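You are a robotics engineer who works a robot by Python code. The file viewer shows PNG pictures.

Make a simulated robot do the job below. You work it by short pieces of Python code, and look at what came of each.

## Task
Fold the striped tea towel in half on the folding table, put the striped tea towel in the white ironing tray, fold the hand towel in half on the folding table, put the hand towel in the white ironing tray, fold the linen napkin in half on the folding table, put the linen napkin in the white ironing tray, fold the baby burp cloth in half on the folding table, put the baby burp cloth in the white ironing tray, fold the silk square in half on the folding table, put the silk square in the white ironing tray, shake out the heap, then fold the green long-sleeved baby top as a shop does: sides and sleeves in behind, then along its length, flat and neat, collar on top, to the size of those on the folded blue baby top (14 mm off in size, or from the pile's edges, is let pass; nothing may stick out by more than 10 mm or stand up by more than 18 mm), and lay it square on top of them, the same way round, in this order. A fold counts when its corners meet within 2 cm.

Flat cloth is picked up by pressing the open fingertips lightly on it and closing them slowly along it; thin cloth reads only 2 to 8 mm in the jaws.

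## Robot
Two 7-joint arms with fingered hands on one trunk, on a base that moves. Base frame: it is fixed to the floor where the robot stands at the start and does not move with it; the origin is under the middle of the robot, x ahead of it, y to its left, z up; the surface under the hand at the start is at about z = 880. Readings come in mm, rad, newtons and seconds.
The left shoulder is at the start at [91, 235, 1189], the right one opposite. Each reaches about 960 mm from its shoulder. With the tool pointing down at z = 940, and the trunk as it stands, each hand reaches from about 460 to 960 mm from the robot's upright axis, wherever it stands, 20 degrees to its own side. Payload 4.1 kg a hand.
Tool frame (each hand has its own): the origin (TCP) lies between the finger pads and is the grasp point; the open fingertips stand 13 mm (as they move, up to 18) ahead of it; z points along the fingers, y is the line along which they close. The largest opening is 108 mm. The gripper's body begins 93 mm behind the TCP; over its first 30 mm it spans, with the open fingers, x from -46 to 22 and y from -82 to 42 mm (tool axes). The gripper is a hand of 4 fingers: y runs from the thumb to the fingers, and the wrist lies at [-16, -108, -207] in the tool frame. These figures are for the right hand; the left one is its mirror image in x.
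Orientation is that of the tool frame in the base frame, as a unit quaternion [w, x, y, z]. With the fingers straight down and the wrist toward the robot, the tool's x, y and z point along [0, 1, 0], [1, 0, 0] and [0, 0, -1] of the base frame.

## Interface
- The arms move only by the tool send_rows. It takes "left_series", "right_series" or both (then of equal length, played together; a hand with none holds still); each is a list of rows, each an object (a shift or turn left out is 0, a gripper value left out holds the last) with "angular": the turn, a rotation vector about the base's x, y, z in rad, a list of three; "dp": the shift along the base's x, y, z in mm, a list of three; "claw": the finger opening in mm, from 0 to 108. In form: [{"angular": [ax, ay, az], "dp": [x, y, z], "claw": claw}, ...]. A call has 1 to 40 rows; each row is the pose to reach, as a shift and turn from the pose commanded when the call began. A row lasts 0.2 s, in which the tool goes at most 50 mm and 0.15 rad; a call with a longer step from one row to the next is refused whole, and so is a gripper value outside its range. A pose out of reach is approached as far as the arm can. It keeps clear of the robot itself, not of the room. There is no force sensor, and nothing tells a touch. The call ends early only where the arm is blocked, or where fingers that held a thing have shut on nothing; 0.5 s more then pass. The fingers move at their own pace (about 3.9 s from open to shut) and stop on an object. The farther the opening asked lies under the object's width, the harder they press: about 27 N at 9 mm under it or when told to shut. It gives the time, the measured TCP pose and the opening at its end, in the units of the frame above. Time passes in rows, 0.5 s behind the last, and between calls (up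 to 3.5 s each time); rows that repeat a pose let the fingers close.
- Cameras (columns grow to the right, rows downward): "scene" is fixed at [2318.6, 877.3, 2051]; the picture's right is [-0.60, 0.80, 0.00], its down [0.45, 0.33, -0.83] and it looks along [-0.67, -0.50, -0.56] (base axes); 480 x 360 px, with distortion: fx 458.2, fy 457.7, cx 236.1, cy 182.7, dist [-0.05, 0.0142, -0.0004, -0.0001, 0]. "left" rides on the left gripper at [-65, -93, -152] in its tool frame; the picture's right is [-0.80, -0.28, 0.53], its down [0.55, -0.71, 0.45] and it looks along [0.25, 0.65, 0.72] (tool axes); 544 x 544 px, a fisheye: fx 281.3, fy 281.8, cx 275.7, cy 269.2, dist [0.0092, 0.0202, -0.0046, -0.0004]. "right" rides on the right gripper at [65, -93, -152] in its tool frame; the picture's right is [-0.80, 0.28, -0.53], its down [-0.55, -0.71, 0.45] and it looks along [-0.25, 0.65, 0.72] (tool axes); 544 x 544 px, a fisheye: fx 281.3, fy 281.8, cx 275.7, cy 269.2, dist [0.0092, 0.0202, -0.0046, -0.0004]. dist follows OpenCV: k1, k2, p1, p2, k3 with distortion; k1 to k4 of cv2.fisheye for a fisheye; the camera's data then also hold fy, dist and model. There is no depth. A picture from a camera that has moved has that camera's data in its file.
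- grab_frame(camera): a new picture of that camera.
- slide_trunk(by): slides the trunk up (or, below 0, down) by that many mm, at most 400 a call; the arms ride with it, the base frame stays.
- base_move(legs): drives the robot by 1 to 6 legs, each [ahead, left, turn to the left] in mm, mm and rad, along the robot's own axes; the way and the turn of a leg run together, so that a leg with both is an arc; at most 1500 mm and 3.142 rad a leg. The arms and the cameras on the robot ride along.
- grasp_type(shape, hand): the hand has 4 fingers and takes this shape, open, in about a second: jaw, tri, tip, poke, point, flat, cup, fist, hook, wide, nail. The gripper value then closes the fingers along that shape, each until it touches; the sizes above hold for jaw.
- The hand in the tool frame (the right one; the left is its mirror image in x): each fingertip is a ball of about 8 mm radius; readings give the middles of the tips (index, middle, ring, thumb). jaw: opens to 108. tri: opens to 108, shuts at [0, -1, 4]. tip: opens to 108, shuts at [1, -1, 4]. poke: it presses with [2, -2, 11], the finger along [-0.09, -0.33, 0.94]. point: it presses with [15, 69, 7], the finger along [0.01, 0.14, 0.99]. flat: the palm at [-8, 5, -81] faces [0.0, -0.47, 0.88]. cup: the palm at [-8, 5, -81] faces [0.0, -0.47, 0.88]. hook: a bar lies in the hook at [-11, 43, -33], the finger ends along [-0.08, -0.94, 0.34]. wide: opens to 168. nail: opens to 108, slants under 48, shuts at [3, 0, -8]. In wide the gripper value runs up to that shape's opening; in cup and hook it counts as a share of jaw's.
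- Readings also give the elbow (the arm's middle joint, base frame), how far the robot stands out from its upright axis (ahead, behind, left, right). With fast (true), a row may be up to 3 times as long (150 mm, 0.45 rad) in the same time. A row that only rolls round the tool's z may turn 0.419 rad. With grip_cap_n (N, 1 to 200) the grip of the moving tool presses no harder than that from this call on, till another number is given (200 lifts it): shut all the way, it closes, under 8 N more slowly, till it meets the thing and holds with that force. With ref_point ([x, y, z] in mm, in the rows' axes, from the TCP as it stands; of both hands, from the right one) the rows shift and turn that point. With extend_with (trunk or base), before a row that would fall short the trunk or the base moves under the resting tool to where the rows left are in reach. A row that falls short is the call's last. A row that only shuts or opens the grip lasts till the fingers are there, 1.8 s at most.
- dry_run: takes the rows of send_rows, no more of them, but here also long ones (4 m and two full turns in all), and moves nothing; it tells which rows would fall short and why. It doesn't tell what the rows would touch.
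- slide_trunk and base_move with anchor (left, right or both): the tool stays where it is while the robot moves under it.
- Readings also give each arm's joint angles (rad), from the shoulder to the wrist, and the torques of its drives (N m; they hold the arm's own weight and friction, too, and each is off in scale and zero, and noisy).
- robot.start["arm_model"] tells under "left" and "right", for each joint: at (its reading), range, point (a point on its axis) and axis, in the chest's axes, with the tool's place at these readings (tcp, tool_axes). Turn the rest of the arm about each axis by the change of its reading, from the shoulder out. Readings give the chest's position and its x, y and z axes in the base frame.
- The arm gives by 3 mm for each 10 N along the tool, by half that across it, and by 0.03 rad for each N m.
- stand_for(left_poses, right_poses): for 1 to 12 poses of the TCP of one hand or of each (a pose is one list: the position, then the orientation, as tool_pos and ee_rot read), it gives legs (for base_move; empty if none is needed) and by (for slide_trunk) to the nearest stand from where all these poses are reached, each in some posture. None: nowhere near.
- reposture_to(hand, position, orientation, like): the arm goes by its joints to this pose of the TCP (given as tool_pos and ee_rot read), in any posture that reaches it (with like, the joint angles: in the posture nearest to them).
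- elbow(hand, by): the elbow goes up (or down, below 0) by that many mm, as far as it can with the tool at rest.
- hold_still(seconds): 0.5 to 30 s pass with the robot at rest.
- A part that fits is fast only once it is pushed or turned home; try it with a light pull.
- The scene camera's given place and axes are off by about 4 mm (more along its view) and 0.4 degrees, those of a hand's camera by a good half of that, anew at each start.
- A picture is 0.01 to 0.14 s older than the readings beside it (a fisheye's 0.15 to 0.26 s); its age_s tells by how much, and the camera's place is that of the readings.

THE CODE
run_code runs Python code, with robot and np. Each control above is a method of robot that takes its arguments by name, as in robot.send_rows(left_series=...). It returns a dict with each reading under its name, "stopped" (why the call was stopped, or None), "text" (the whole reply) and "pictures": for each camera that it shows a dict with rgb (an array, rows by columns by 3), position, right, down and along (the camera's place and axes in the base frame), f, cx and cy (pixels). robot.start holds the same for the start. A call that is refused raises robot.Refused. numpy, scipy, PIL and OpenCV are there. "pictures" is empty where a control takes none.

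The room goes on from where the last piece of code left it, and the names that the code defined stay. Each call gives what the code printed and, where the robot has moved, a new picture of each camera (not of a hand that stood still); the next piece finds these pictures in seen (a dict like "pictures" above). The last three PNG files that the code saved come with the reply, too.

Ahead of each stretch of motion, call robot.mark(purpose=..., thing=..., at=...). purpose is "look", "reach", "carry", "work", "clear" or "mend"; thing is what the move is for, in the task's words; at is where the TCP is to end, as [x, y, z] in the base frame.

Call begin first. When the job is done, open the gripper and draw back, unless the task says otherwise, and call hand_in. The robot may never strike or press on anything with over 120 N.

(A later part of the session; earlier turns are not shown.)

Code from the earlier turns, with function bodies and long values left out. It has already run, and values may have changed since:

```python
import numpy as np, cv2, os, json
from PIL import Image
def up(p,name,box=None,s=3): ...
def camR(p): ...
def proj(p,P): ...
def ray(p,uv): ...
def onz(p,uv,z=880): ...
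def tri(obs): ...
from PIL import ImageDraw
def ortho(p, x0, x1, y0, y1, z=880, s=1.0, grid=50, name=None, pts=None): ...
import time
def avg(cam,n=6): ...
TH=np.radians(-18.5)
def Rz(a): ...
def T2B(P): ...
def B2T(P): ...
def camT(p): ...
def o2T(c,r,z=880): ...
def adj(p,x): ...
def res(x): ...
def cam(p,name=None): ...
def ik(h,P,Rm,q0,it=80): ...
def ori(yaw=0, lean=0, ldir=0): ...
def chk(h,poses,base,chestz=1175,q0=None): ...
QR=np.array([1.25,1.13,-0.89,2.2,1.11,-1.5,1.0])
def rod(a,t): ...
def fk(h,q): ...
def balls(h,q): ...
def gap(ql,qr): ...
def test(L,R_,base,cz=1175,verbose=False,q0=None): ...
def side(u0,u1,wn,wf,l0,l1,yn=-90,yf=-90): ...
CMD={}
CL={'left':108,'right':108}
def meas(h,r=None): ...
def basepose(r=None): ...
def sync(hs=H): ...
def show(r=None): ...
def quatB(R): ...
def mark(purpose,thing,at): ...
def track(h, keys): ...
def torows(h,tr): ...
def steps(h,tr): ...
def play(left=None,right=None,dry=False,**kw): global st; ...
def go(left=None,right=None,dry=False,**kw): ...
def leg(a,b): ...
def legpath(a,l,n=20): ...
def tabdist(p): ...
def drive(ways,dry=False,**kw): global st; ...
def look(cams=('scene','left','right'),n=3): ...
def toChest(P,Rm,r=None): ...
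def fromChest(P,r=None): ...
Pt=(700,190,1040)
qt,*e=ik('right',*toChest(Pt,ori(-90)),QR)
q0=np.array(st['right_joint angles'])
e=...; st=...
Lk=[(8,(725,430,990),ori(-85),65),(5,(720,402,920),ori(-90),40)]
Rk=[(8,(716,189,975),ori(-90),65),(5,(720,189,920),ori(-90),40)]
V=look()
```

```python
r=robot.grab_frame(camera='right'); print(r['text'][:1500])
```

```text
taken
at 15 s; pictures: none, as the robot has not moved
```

```python
print(r.keys())
def tips(h,r=None):
    r=r or st; p,R=meas(h,r); return p+np.array(r[h+'_fingertips'])@R.T
def over(p,pts,name,box=None,s=3,col=(255,0,255)):
    im=p['rgb']; x0,y0=0,0
    if box: x0,y0,x1,y1=box; im=im[y0:y1,x0:x1]
    I=Image.fromarray(cv2.resize(np.ascontiguousarray(im),None,fx=s,fy=s,interpolation=cv2.INTER_CUBIC)); D=ImageDraw.Draw(I)
    for i,q in enumerate(pts):
        u,v=proj(p,q); u=(u-x0+.5)*s; v=(v-y0+.5)*s; D.ellipse([u-4,v-4,u+4,v+4],outline=col); D.text((u+5,v-5),str(i),fill=col)
    I.save(name)
V=look(('left','right'),2)
p,R=meas('right')
over(V['right'],list(tips('right'))+[p+R@[8.5,28,3]],'a.png',(200,180,420,420),4)
over(V['left'],list(tips('left'))+list(tips('right')),'b.png',(150,100,370,420),3)
```

```text
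dict_keys(['stopped', 'text', 'taken', 'pictures'])
at 15 s; pictures: a.png, b.png
```

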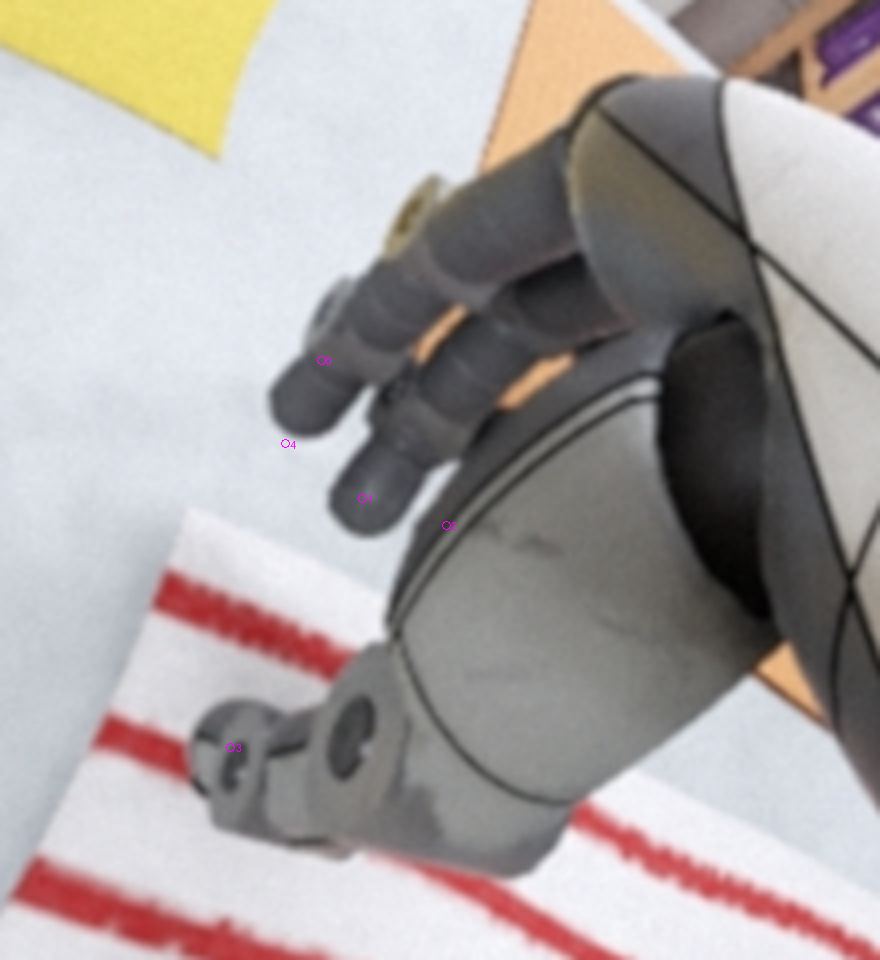

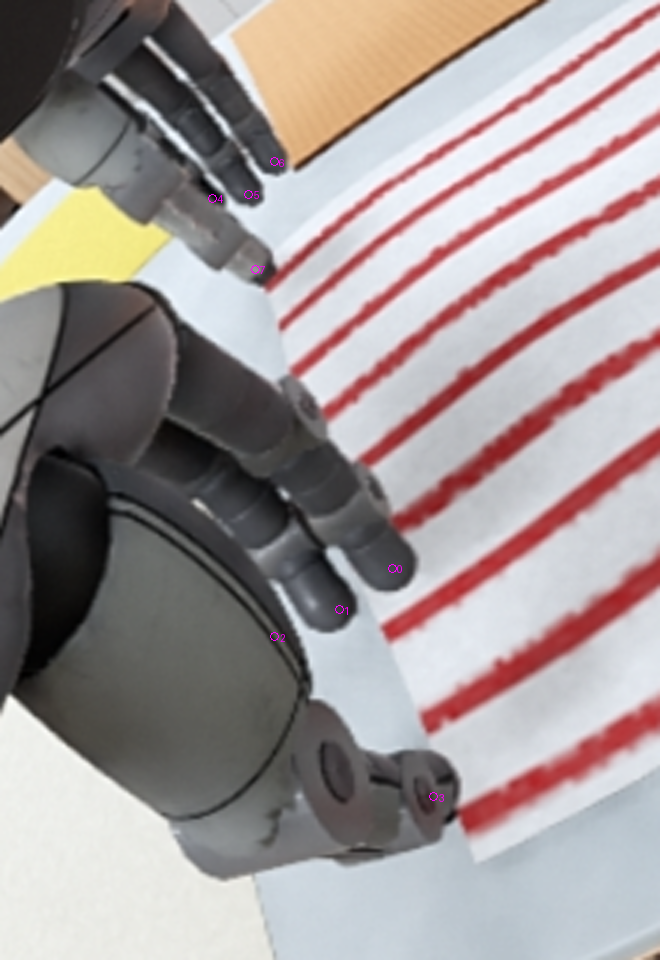

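```python
sync(); CMD['left']=(CMD['left'][0],CMD['left'][1]); 
def tq(): print('torques',st['left_joint torques'],st['right_joint torques']); print('tips',st['left_fingertips'],st['right_fingertips'])
go([(2,(717,403,903),ori(-90),40),(3,(717,403,892.5),None,40)],[(2,(717,196,903),ori(-90),40),(3,(717,196,892.5),None,40)]); tq()
```

```text
t 16.4 stopped None base [281.8 883.9 -53.7] chest z 1174.2
  left [717.1 402.9 893.5] off cmd [ 0.1 -0.1  1. ] rot 0.006 open 40.7 q [ 1.03  0.82 -1.13  2.    0.82 -1.11  0.79]
  right [717.  195.4 894.2] off cmd [-0.  -0.6  1.7] rot 0.001 open 40.8 q [ 1.33  0.35 -1.28  1.14  0.75 -1.53  1.72]
torques [14.96, 5.67, 13.18, 1.81, -1.26, 0.3, -0.11] [18.97, 4.79, 8.36, 0.37, -1.3, -0.16, 0.05]
tips [[-8.5, 28.3, 3.0], [9.2, 27.9, 4.7], [26.4, 28.2, -0.1], [1.7, -28.4, 3.6]] [[10.1, 27.5, 4.1], [-9.9, 27.7, 3.4], [-26.6, 27.9, 0.0], [-2.2, -28.9, 2.9]]
at 16 s; pictures: scene, right, left
```

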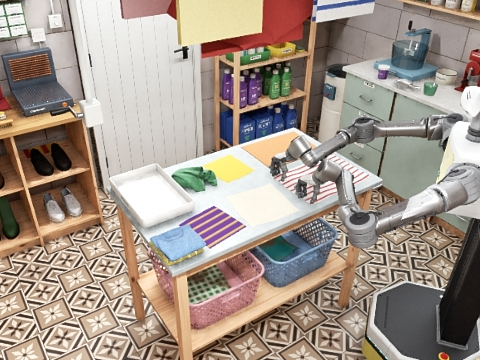

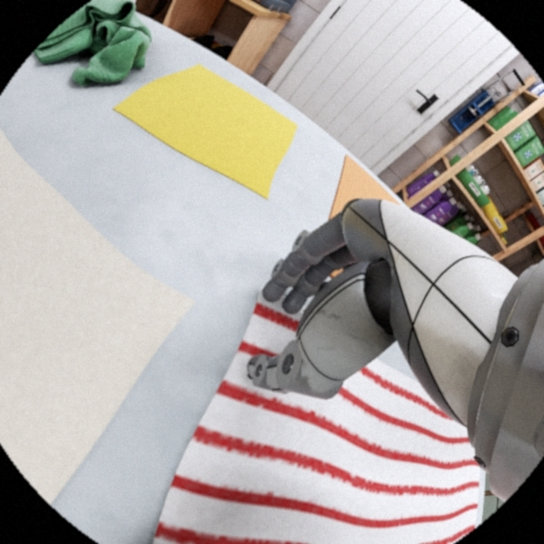

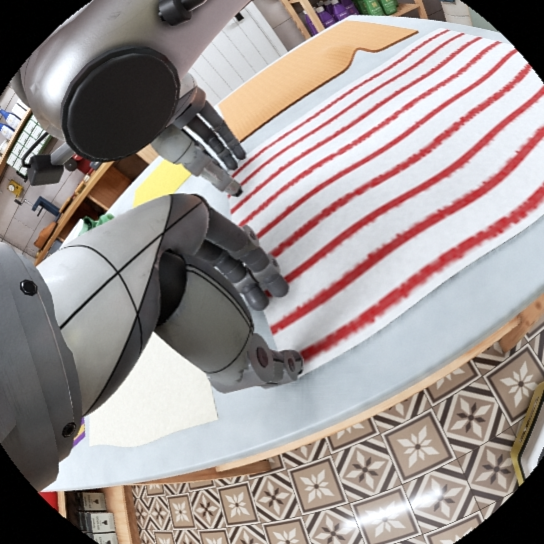

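```python
mark('work','striped tea towel',(717,388,891))
go([(1,(717,403,890.5),None,40),(9,(717,388,890.5),None,0),(3,None,None,0)],[(1,(717,196,891),None,40),(9,(717,211,891),None,0),(3,None,None,0)]); tq()
V=look(('left','right'),2)
up(V['left'],'a.png',(170,120,400,420),3); up(V['right'],'b.png',(170,200,400,440),3)
```

```text
STOPPED time_s: 21.3
left_tool_pos: [803.1, 140.6, 894.3]
left_ee_rot: [0.001, 0.987, -0.163, 0.001]
left_opening: 0.0
left_shape: jaw
left_fingertips: [[-8.6, 7.8, 5.1], [9.6, -1.8, 3.0], [26.8, -0.4, -0.1], [-3.1, 1.2, 3.0]]
left_joint angles: [1.054, 0.785, -1.127, 1.948, 0.838, -1.108, 0.773]
left_joint torques: [14.97, 4.93, 11.77, 2.36, -1.27, 0.28, -0.02]
left_elbow: [1081.0, 495.0, 1074.9]
right_tool_pos: [747.5, -27.7, 895.1]
right_ee_rot: [0.002, 0.987, -0.16, 0.001]
right_opening: 0.0
right_shape: jaw
right_fingertips: [[9.5, 7.7, 6.7], [-8.7, -4.0, 0.5], [-28.1, 0.5, 0.7], [3.1, 2.2, 1.2]]
right_joint angles: [1.325, 0.356, -1.278, 1.197, 0.731, -1.567, 1.751]
right_joint torques: [17.89, 5.58, 8.79, 1.49, -1.3, -0.26, 0.0]
right_elbow: [452.0, 226.0, 1106.0]
left joints allow a turn about the tool's z of: [1.571, -0.698]
right joints allow a turn about the tool's z of: [0.698, -2.09
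t 21.3 stopped stopped in row 10 (left hand): the held thing left the tool; the commanded pose is now the measured one base [281.8 883.9 -53.7] chest z 1173.9
  left [717.  388.2 894.3] off cmd [-0.   0.2  3.8] rot 0.005 open 0.0 q [ 1.05  0.78 -1.13  1.95  0.84 -1.11  0.77]
  right [717.7 210.9 895.1] off cmd [ 0.7 -0.1  4.1] rot 0.005 open 0.0 q [ 1.32  0.36 -1.28  1.2   0.73 -1.57  1.75]
torques [14.97, 4.93, 11.77, 2.36, -1.27, 0.28, -0.02] [17.89, 5.58, 8.79, 1.49, -1.3, -0.26, 0.0]
tips [[-8.6, 7.8, 5.1], [9.6, -1.8, 3.0], [26.8, -0.4, -0.1], [-3.1, 1.2, 3.0]] [[9.5, 7.7, 6.7], [-8.7, -4.0, 0.5], [-28.1, 0.5, 0.7], [3.1, 2.2, 1.2]]
at 23 s; pictures: scene, right, left, a.png, b.png
```

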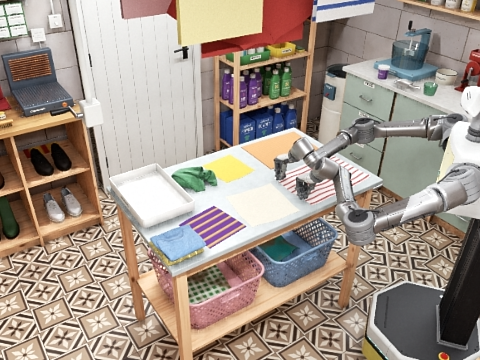

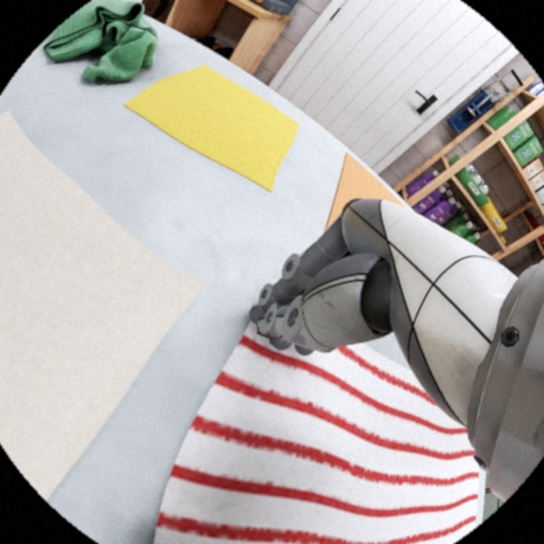

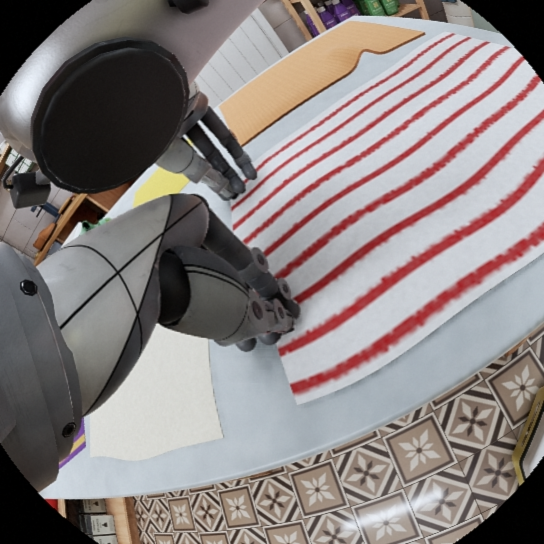

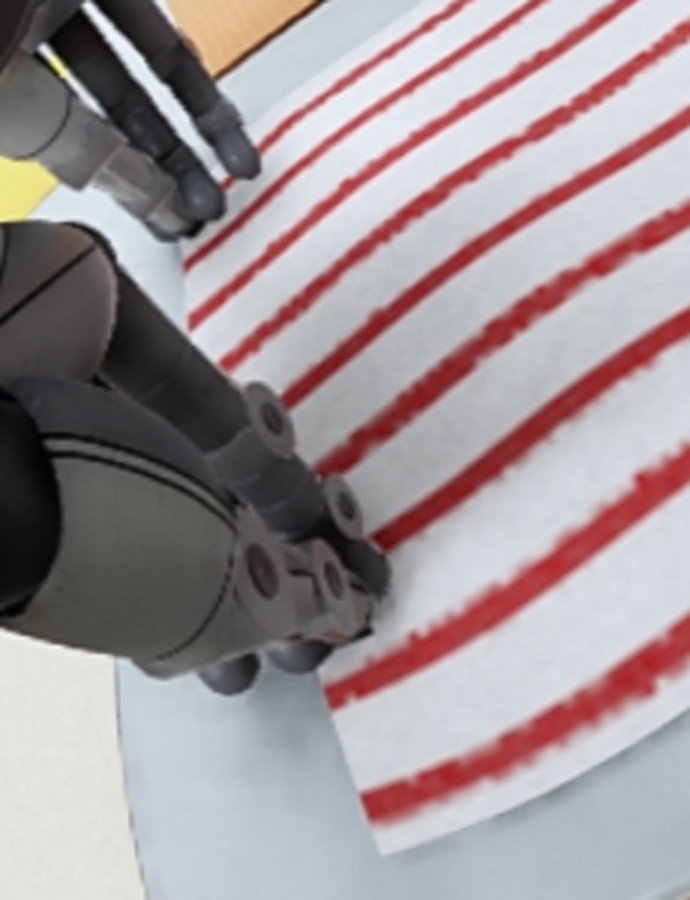

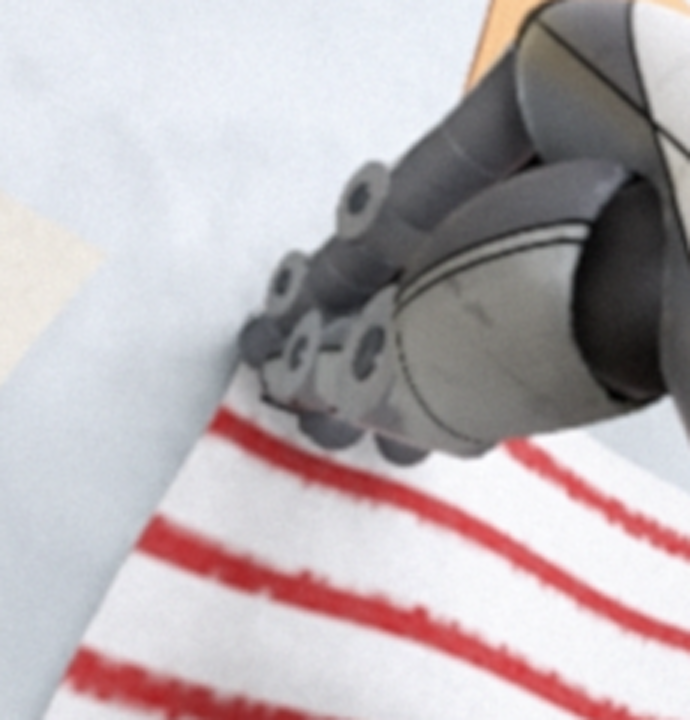

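```python
print(st['text'][-900:])
sync()
ortho(V['left'],560,800,120,480,z=882,s=3,grid=20,name='a.png',pts=list(tips('left'))+list(tips('right')))
ortho(V['right'],560,800,120,480,z=882,s=3,grid=20,name='b.png',pts=list(tips('left'))+list(tips('right')))
```

```text
[1081.0, 495.0, 1074.9]
right_tool_pos: [747.5, -27.7, 895.1]
right_ee_rot: [0.002, 0.987, -0.16, 0.001]
right_opening: 0.0
right_shape: jaw
right_fingertips: [[9.5, 7.7, 6.7], [-8.7, -4.0, 0.5], [-28.1, 0.5, 0.7], [3.1, 2.2, 1.2]]
right_joint angles: [1.325, 0.356, -1.278, 1.197, 0.731, -1.567, 1.751]
right_joint torques: [17.89, 5.58, 8.79, 1.49, -1.3, -0.26, 0.0]
right_elbow: [452.0, 226.0, 1106.0]
left joints allow a turn about the tool's z of: [1.571, -0.698]
right joints allow a turn about the tool's z of: [0.698, -2.094]
trunk travel left (down, up): [-681.0, 259.0]
robot x, y, heading: [547.7, 748.8, -1.261]
stands out: [840.0, 290.0, 500.0, 320.0]
chest position: [550.8, 741.5, 1173.9]
chest axes: [[0.3054, -0.9522, -0.0043], [0.9522, 0.3054, -0.0008], [0.0021, -0.0038, 1.0]]
stopped in row 10 (left hand): the held thing left the tool; the commanded pose is now the measured one
at 23 s; pictures: a.png, b.png
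```

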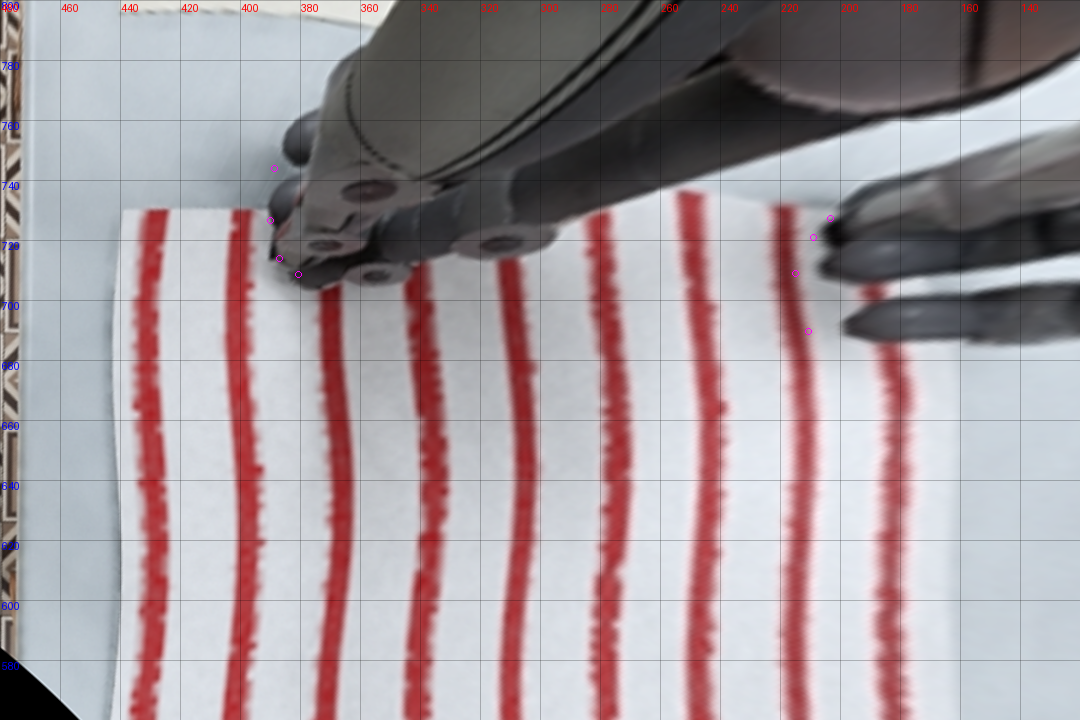

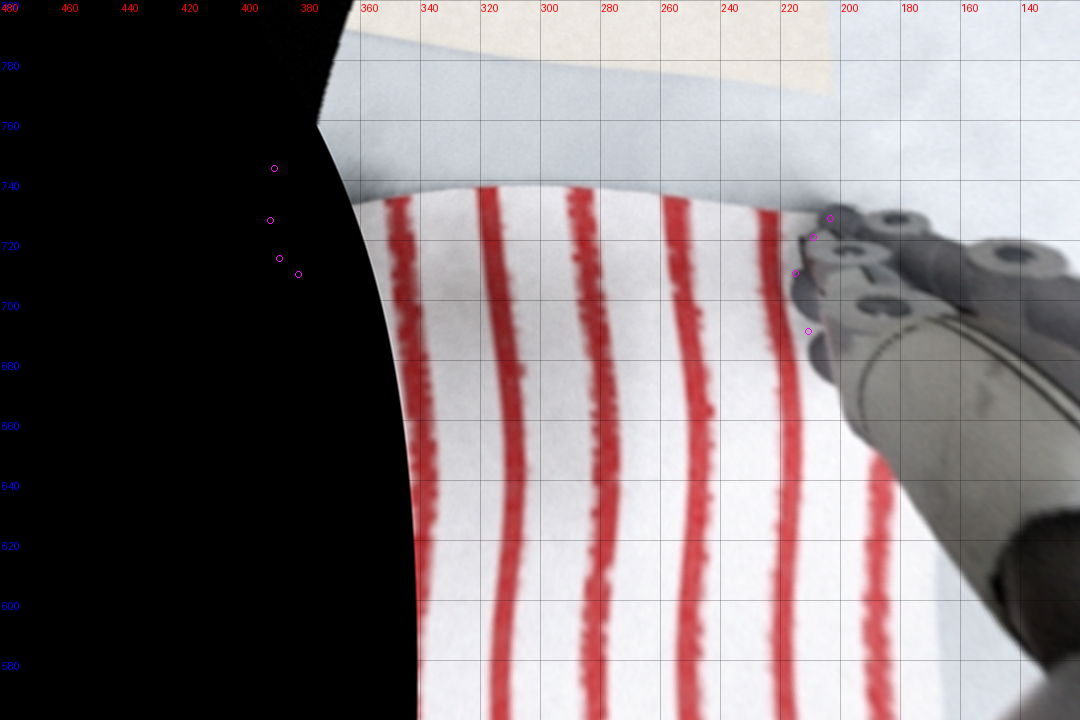

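```python
CL['left']=CL['right']=0
mark('mend','striped tea towel',(710,227,893))
t=time.time()
go([(2,(717,392,910),None,0),(14,(710,410,915),ori(-90,1.2,90),80),(3,None,None,80)],
   [(2,(717,212,908),None,0),(14,(710,227,906),ori(-90,1.2,90),80),(3,(710,227,899),None,80)]); tq(); print(time.time()-t)
print(tips('right').round(1))
```

```text
t 27.7 stopped None base [281.8 883.9 -53.7] chest z 1174.1
  left [710.3 409.4 913.8] off cmd [ 0.3 -0.6 -1.2] rot 0.007 open 81.5 q [ 1.04  0.84 -1.1   2.05  0.83 -1.14  0.82]
  right [710.1 226.4 897.9] off cmd [ 0.1 -0.6 -1.1] rot 0.004 open 82.1 q [ 1.31  0.37 -1.27  1.29  0.7  -1.63  1.79]
torques [15.82, 5.1, 14.0, 2.16, -1.61, 0.41, -0.07] [19.95, 4.71, 9.43, 1.19, -1.85, -0.17, 0.04]
tips [[-8.9, 48.0, 4.3], [10.6, 48.5, 4.3], [28.1, 48.3, 0.4], [5.2, -47.5, 2.2]] [[8.6, 46.8, 5.3], [-9.0, 46.7, 4.5], [-28.1, 48.1, 0.0], [-5.1, -47.4, 3.3]]
4.802613258361816
[[718.8 179.6 893.5]
 [701.2 179.6 894.3]
 [682.1 178.3 898.9]
 [705.  273.8 893.7]]
at 28 s; pictures: scene, right, left
```

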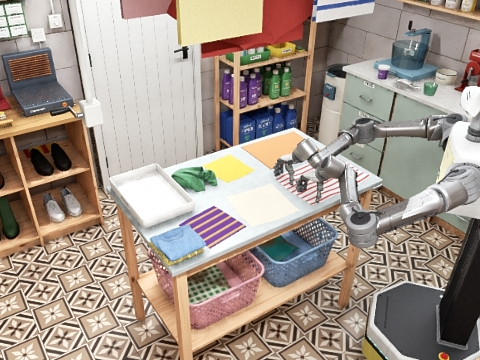

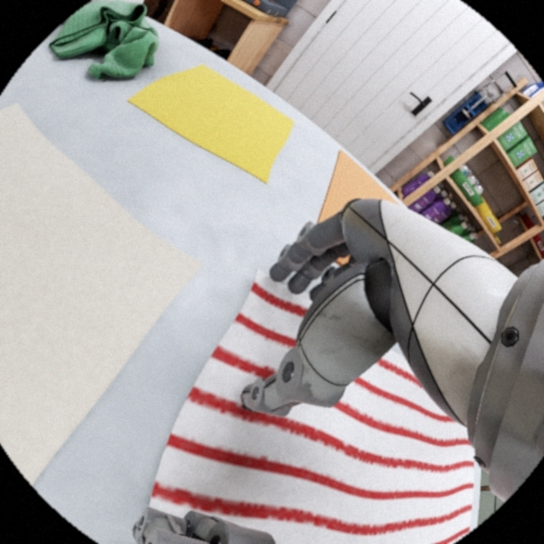

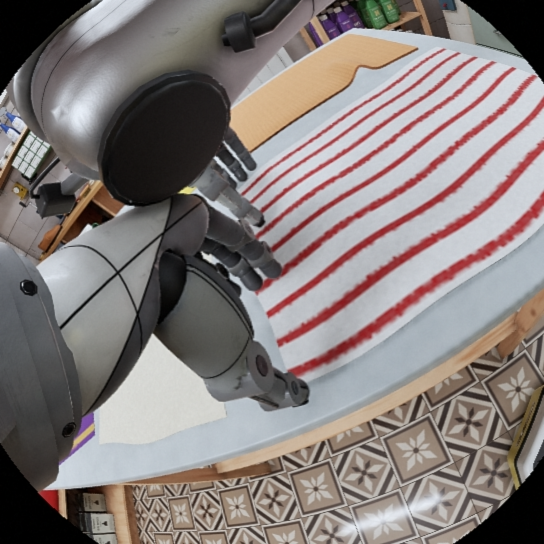

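```python
go(None,[(3,(710,227,893.5),None,80),(10,(710,237,893.5),None,50)]); tq(); print(tips('right').round(1))
V=look(('left','right'),2)
up(V['left'],'a.png',(170,110,370,310),4); up(V['right'],'b.png',(140,210,400,490),3)
ortho(V['right'],560,800,120,400,z=882,s=3,grid=20,name='c.png',pts=list(tips('right')))
```

```text
STOPPED time_s: 29.3
left_tool_pos: [803.3, 162.6, 913.5]
left_ee_rot: [0.01, 0.987, -0.163, -0.003]
left_opening: 81.6
left_shape: jaw
left_fingertips: [[-8.9, 48.0, 4.3], [10.6, 48.5, 4.3], [28.1, 48.3, 0.4], [5.2, -47.5, 2.2]]
left_joint angles: [1.04, 0.834, -1.1, 2.051, 0.827, -1.138, 0.815]
left_joint torques: [15.98, 5.37, 14.03, 2.71, -1.66, 0.39, 0.03]
left_elbow: [1094.0, 509.0, 1081.0]
right_tool_pos: [745.1, -10.6, 894.0]
right_ee_rot: [0.008, 0.987, -0.16, -0.002]
right_opening: 79.5
right_shape: jaw
right_fingertips: [[8.8, 44.9, 5.4], [-10.3, 45.4, 3.7], [-27.9, 46.9, -0.2], [-5.1, -47.4, 3.3]]
right_joint angles: [1.302, 0.37, -1.267, 1.283, 0.702, -1.627, 1.789]
right_joint torques: [18.38, 3.86, 8.58, 2.24, -1.24, -0.19, 0.02]
right_elbow: [443.0, 225.0, 1100.0]
right joints allow a turn about the tool's z of: [0.0, -2.269]
trunk travel left (down, up): [-681.0, 259.0]
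robot x,
t 29.3 stopped stopped in row 4 (right hand): the held thing left the tool; the commanded pose is now the measured one base [281.8 883.9 -53.7] chest z 1174.0
  left [710.2 409.1 913.5] off cmd [ 0.2 -0.9 -1.5] rot 0.005 open 81.6 q [ 1.04  0.83 -1.1   2.05  0.83 -1.14  0.82]
  right [710.  226.4 894. ] off cmd [ -0.  -10.6   0.5] rot 0.005 open 79.5 q [ 1.3   0.37 -1.27  1.28  0.7  -1.63  1.79]
torques [15.98, 5.37, 14.03, 2.71, -1.66, 0.39, 0.03] [18.38, 3.86, 8.58, 2.24, -1.24, -0.19, 0.02]
tips [[-8.9, 48.0, 4.3], [10.6, 48.5, 4.3], [28.1, 48.3, 0.4], [5.2, -47.5, 2.2]] [[8.8, 44.9, 5.4], [-10.3, 45.4, 3.7], [-27.9, 46.9, -0.2], [-5.1, -47.4, 3.3]]
[[718.8 181.4 889.3]
 [699.7 180.9 891.1]
 [682.1 179.4 895. ]
 [704.8 273.7 889.9]]
at 29 s; pictures: scene, right, a.png, b.png, c.png
```

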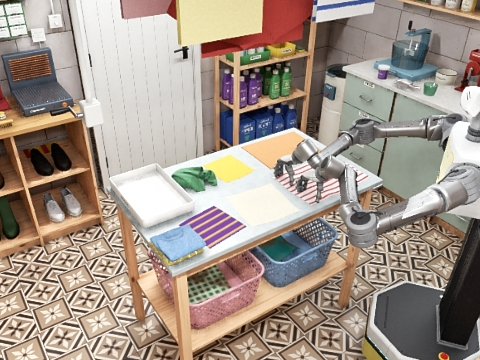

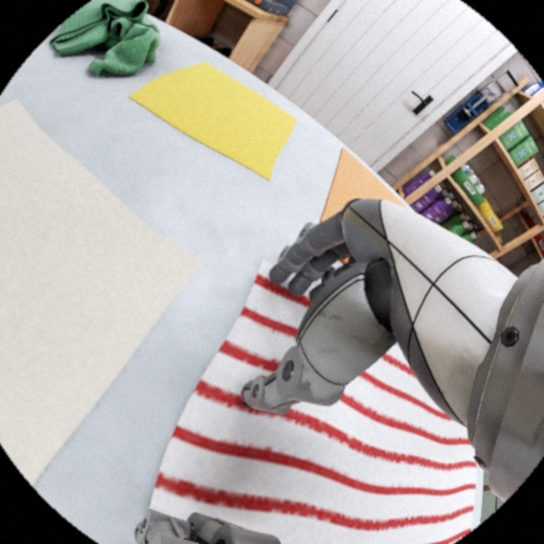

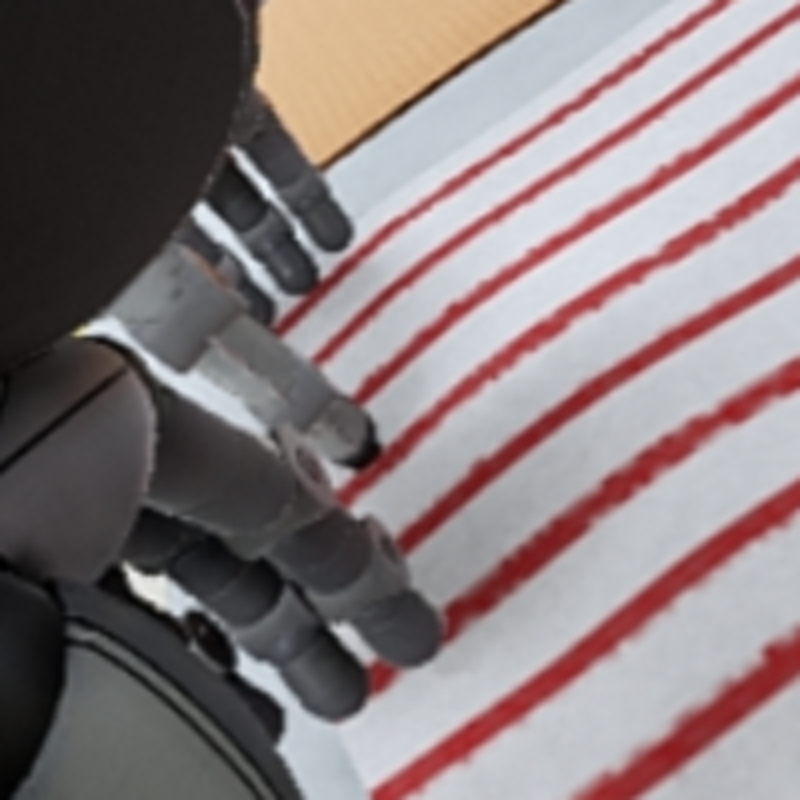

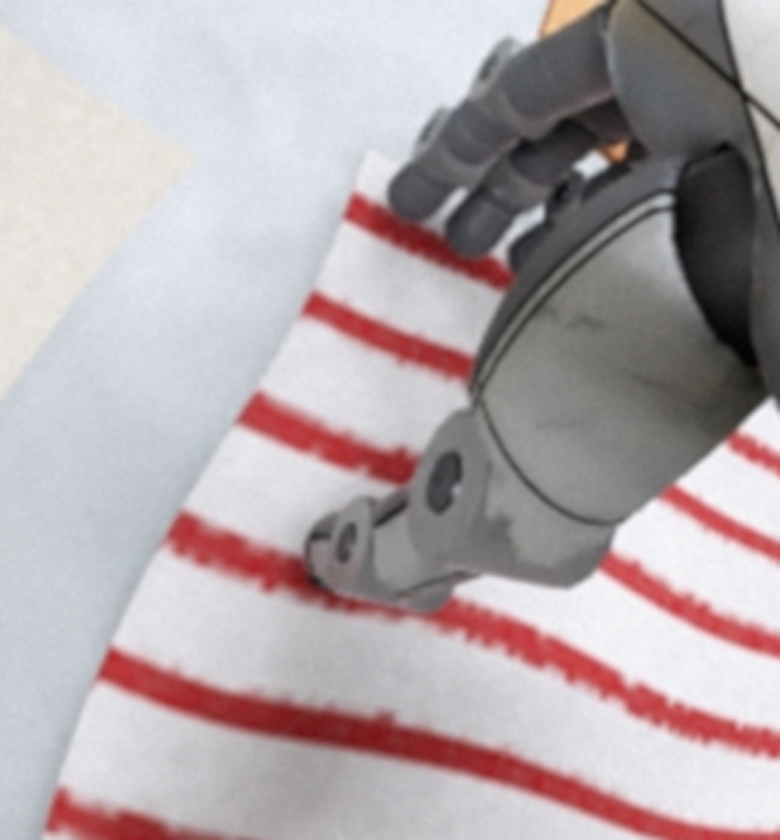

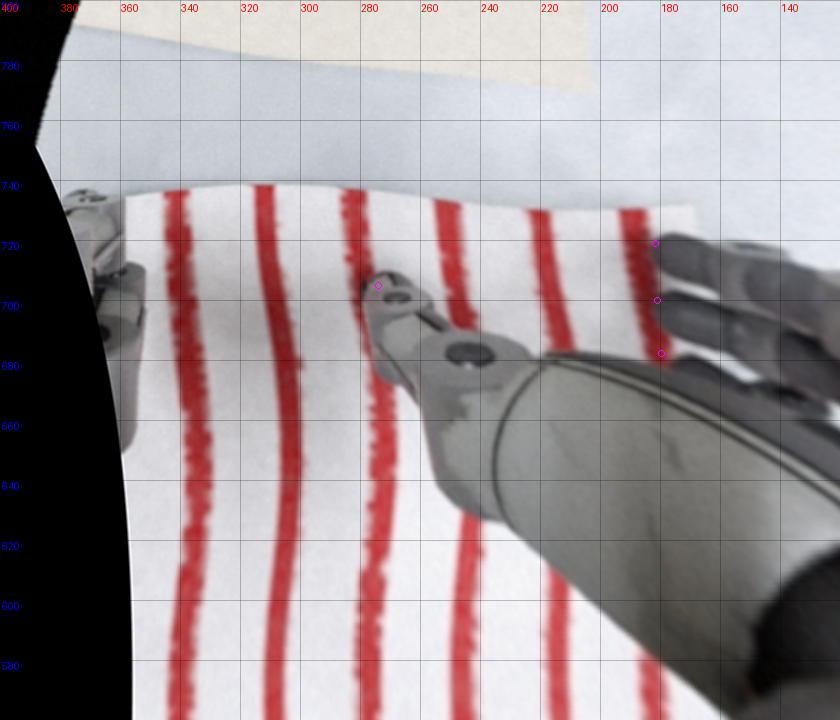

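```python
sync(('right',)); CL['right']=77
go(None,[(1,(710,227,892.5),ori(-90,1.2,90),74),(8,(710,237,892.5),None,50)]); tq(); print(tips('right').round(1))
V=look(('left','right'),2)
up(V['left'],'a.png',(170,110,370,310),4); up(V['right'],'b.png',(140,210,400,490),3)
ortho(V['right'],560,800,120,400,z=882,s=3,grid=20,name='c.png',pts=list(tips('right')))
```

```text
STOPPED time_s: 31.4
left_tool_pos: [803.5, 162.8, 913.7]
left_ee_rot: [0.011, 0.987, -0.163, -0.004]
left_opening: 81.6
left_shape: jaw
left_fingertips: [[-8.9, 48.0, 4.3], [10.6, 48.5, 4.3], [28.1, 48.3, 0.4], [5.2, -47.5, 2.2]]
left_joint angles: [1.04, 0.836, -1.1, 2.053, 0.827, -1.14, 0.815]
left_joint torques: [15.62, 5.37, 14.1, 2.71, -1.59, 0.43, 0.03]
left_elbow: [1094.0, 509.0, 1081.0]
right_tool_pos: [746.8, -9.0, 893.9]
right_ee_rot: [0.009, 0.987, -0.16, -0.003]
right_opening: 70.8
right_shape: jaw
right_fingertips: [[9.0, 42.0, 3.6], [-10.8, 40.4, 3.9], [-27.6, 42.8, -0.1], [-4.7, -46.8, 1.5]]
right_joint angles: [1.302, 0.367, -1.269, 1.285, 0.698, -1.63, 1.792]
right_joint torques: [19.37, 6.19, 9.55, 2.03, -1.78, -0.16, 0.05]
right_elbow: [444.0, 226.0, 1099.0]
right joints allow a turn about the tool's z of: [0.0, -2.269]
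trunk travel left (down, up): [-681.0, 259.0]
robot x, y
t 31.4 stopped stopped in row 3 (right hand): the held thing left the tool; the commanded pose is now the measured one base [281.8 883.9 -53.7] chest z 1174.0
  left [710.3 409.3 913.7] off cmd [ 0.3 -0.7 -1.3] rot 0.007 open 81.6 q [ 1.04  0.84 -1.1   2.05  0.83 -1.14  0.82]
  right [711.1 228.4 893.9] off cmd [ 1.1 -8.6  1.4] rot 0.004 open 70.8 q [ 1.3   0.37 -1.27  1.28  0.7  -1.63  1.79]
torques [15.62, 5.37, 14.1, 2.71, -1.59, 0.43, 0.03] [19.37, 6.19, 9.55, 2.03, -1.78, -0.16, 0.05]
tips [[-8.9, 48.0, 4.3], [10.6, 48.5, 4.3], [28.1, 48.3, 0.4], [5.2, -47.5, 2.2]] [[9.0, 42.0, 3.6], [-10.8, 40.4, 3.9], [-27.6, 42.8, -0.1], [-4.7, -46.8, 1.5]]
[[720.1 186.4 891.1]
 [700.3 187.9 890.8]
 [683.5 185.6 894.9]
 [706.3 275.2 891.5]]
at 31 s; pictures: scene, right, a.png, b.png, c.png
```

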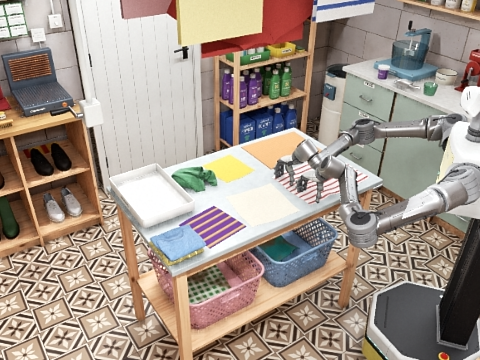

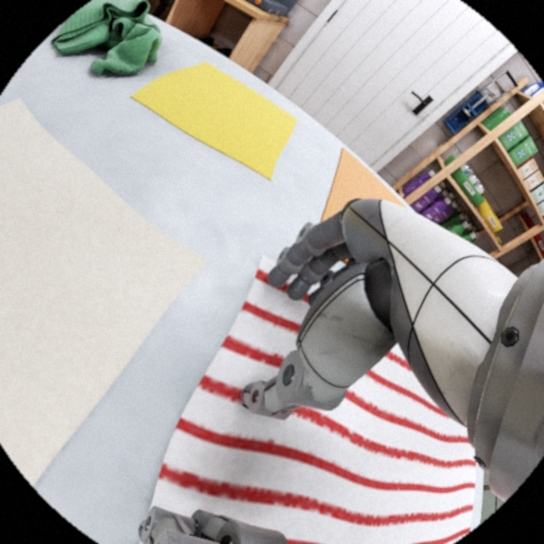

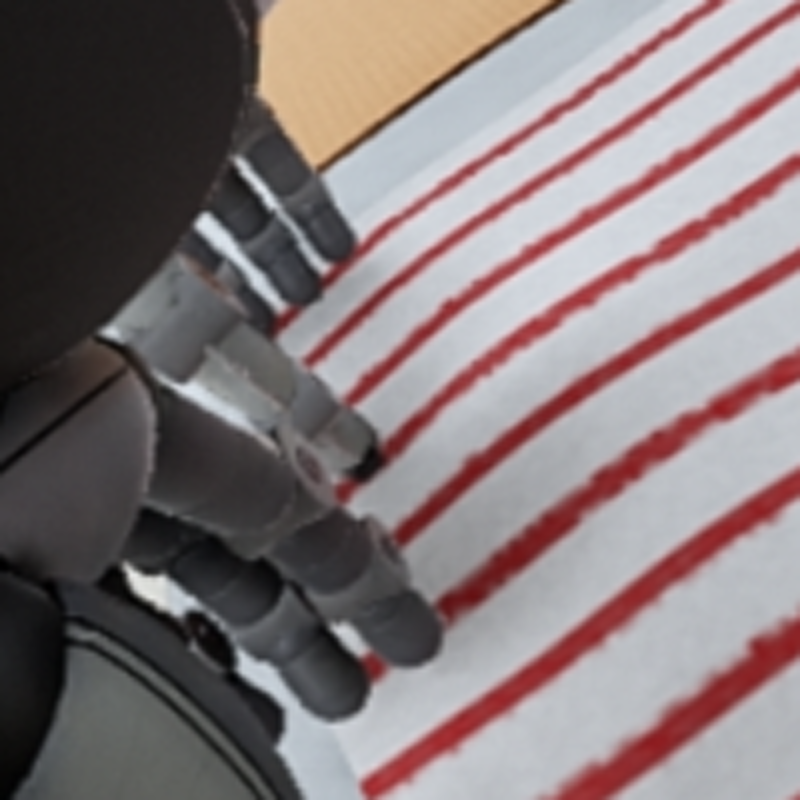

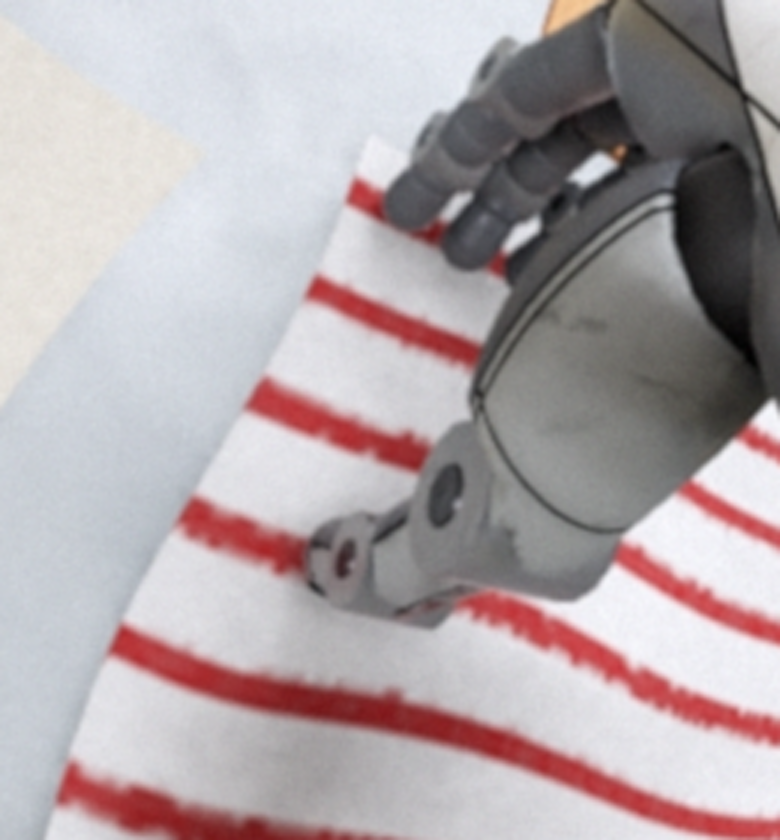

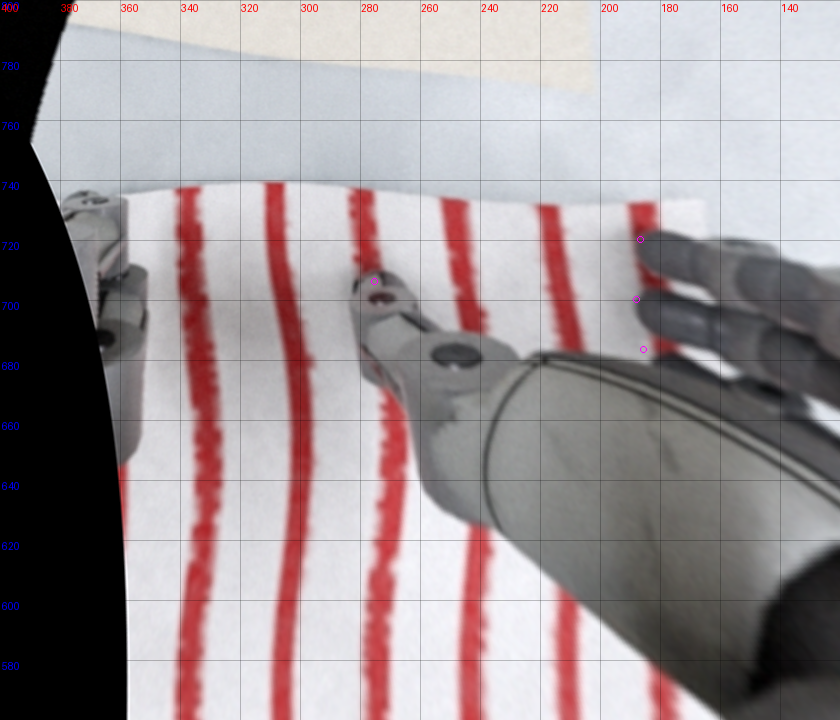

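```python
sync(('right',)); CL['right']=71
go(None,[(2,(711,226,890),ori(-90,1.2,90),71),(1,None,None,35),(7,None,None,35)]); tq(); print(tips('right').round(1))
V=look(('left','right'),2)
up(V['left'],'a.png',(170,110,370,310),4); up(V['right'],'b.png',(140,210,400,490),3)
ortho(V['right'],560,800,120,400,z=882,s=3,grid=20,name='c.png',pts=list(tips('right')))
```

```text
t 34.5 stopped None base [281.8 883.9 -53.7] chest z 1174.1
  left [710.  409.7 914. ] off cmd [ 0.  -0.3 -1. ] rot 0.007 open 81.6 q [ 1.04  0.83 -1.1   2.05  0.83 -1.14  0.81]
  right [710.2 225.1 893.5] off cmd [-0.8 -0.9  3.5] rot 0.003 open 15.9 q [ 1.3   0.37 -1.27  1.28  0.7  -1.62  1.79]
torques [15.72, 4.9, 13.81, 2.32, -1.62, 0.44, -0.07] [16.23, 4.1, 7.79, 2.08, -0.37, 0.01, -0.04]
tips [[-8.9, 48.0, 4.3], [10.6, 48.5, 4.3], [28.1, 48.3, 0.4], [5.2, -47.5, 2.2]] [[8.8, 9.8, 4.7], [-9.9, 13.1, 4.1], [-28.2, 8.0, -0.4], [0.3, -14.9, 1.9]]
[[719.  215.2 889. ]
 [700.3 211.9 889.7]
 [682.  217.  894.1]
 [710.5 239.9 891.3]]
at 35 s; pictures: scene, right, a.png, b.png, c.png
```

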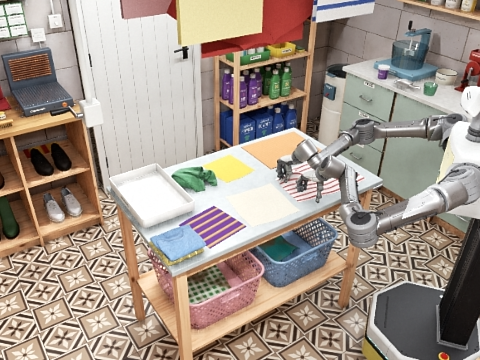

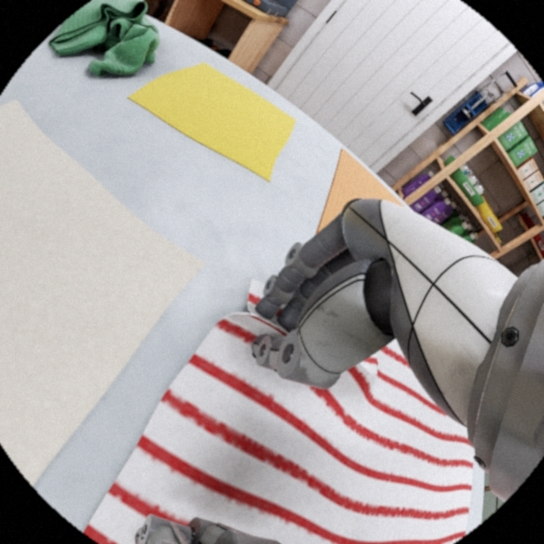

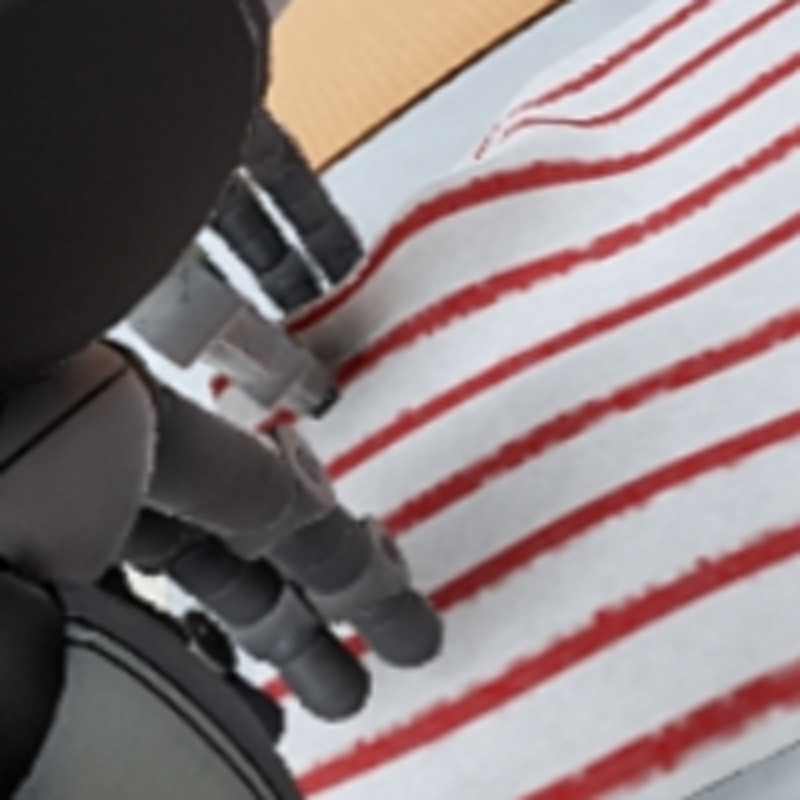

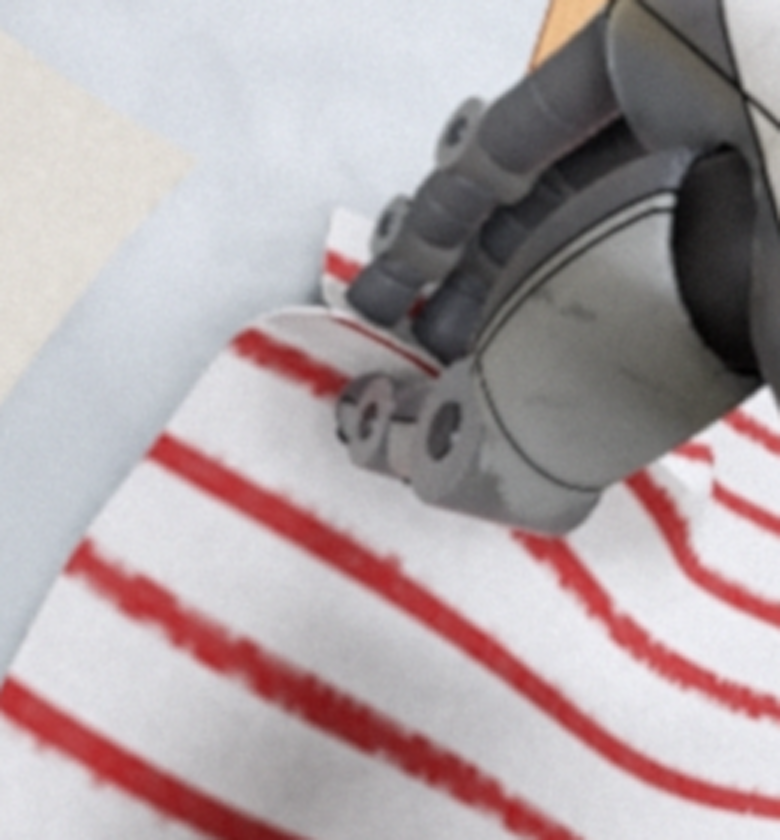

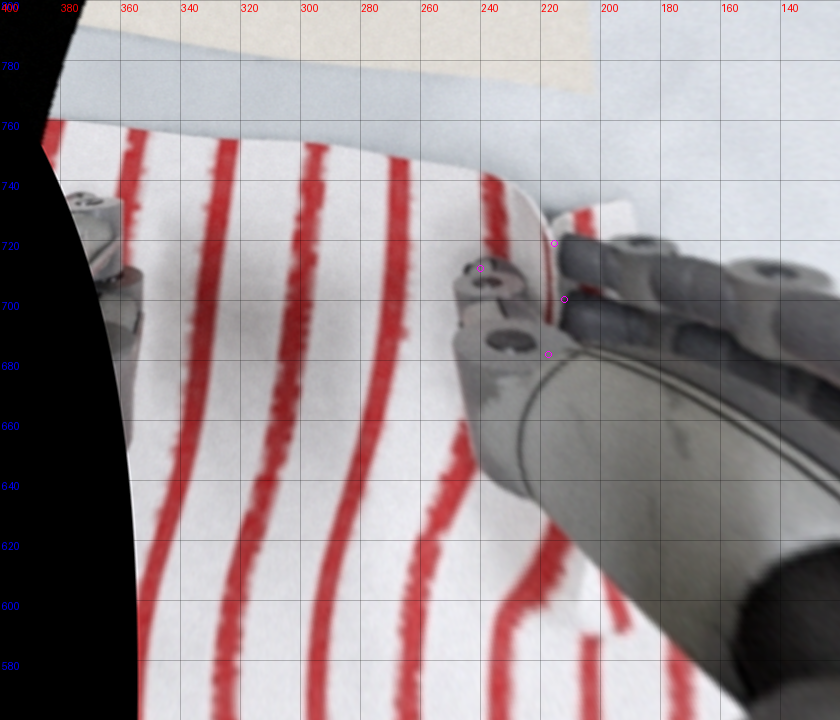

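```python
V=look()
ortho(V['left'],280,850,80,500,z=882,s=1.8,grid=50,name='a.png',pts=list(tips('right'))+list(tips('left')))
ortho(V['scene'],280,850,80,500,z=882,s=1.8,grid=50,name='b.png')
up(V['left'],'c.png',None,2)
```

```text
at 35 s; pictures: a.png, b.png, c.png
```

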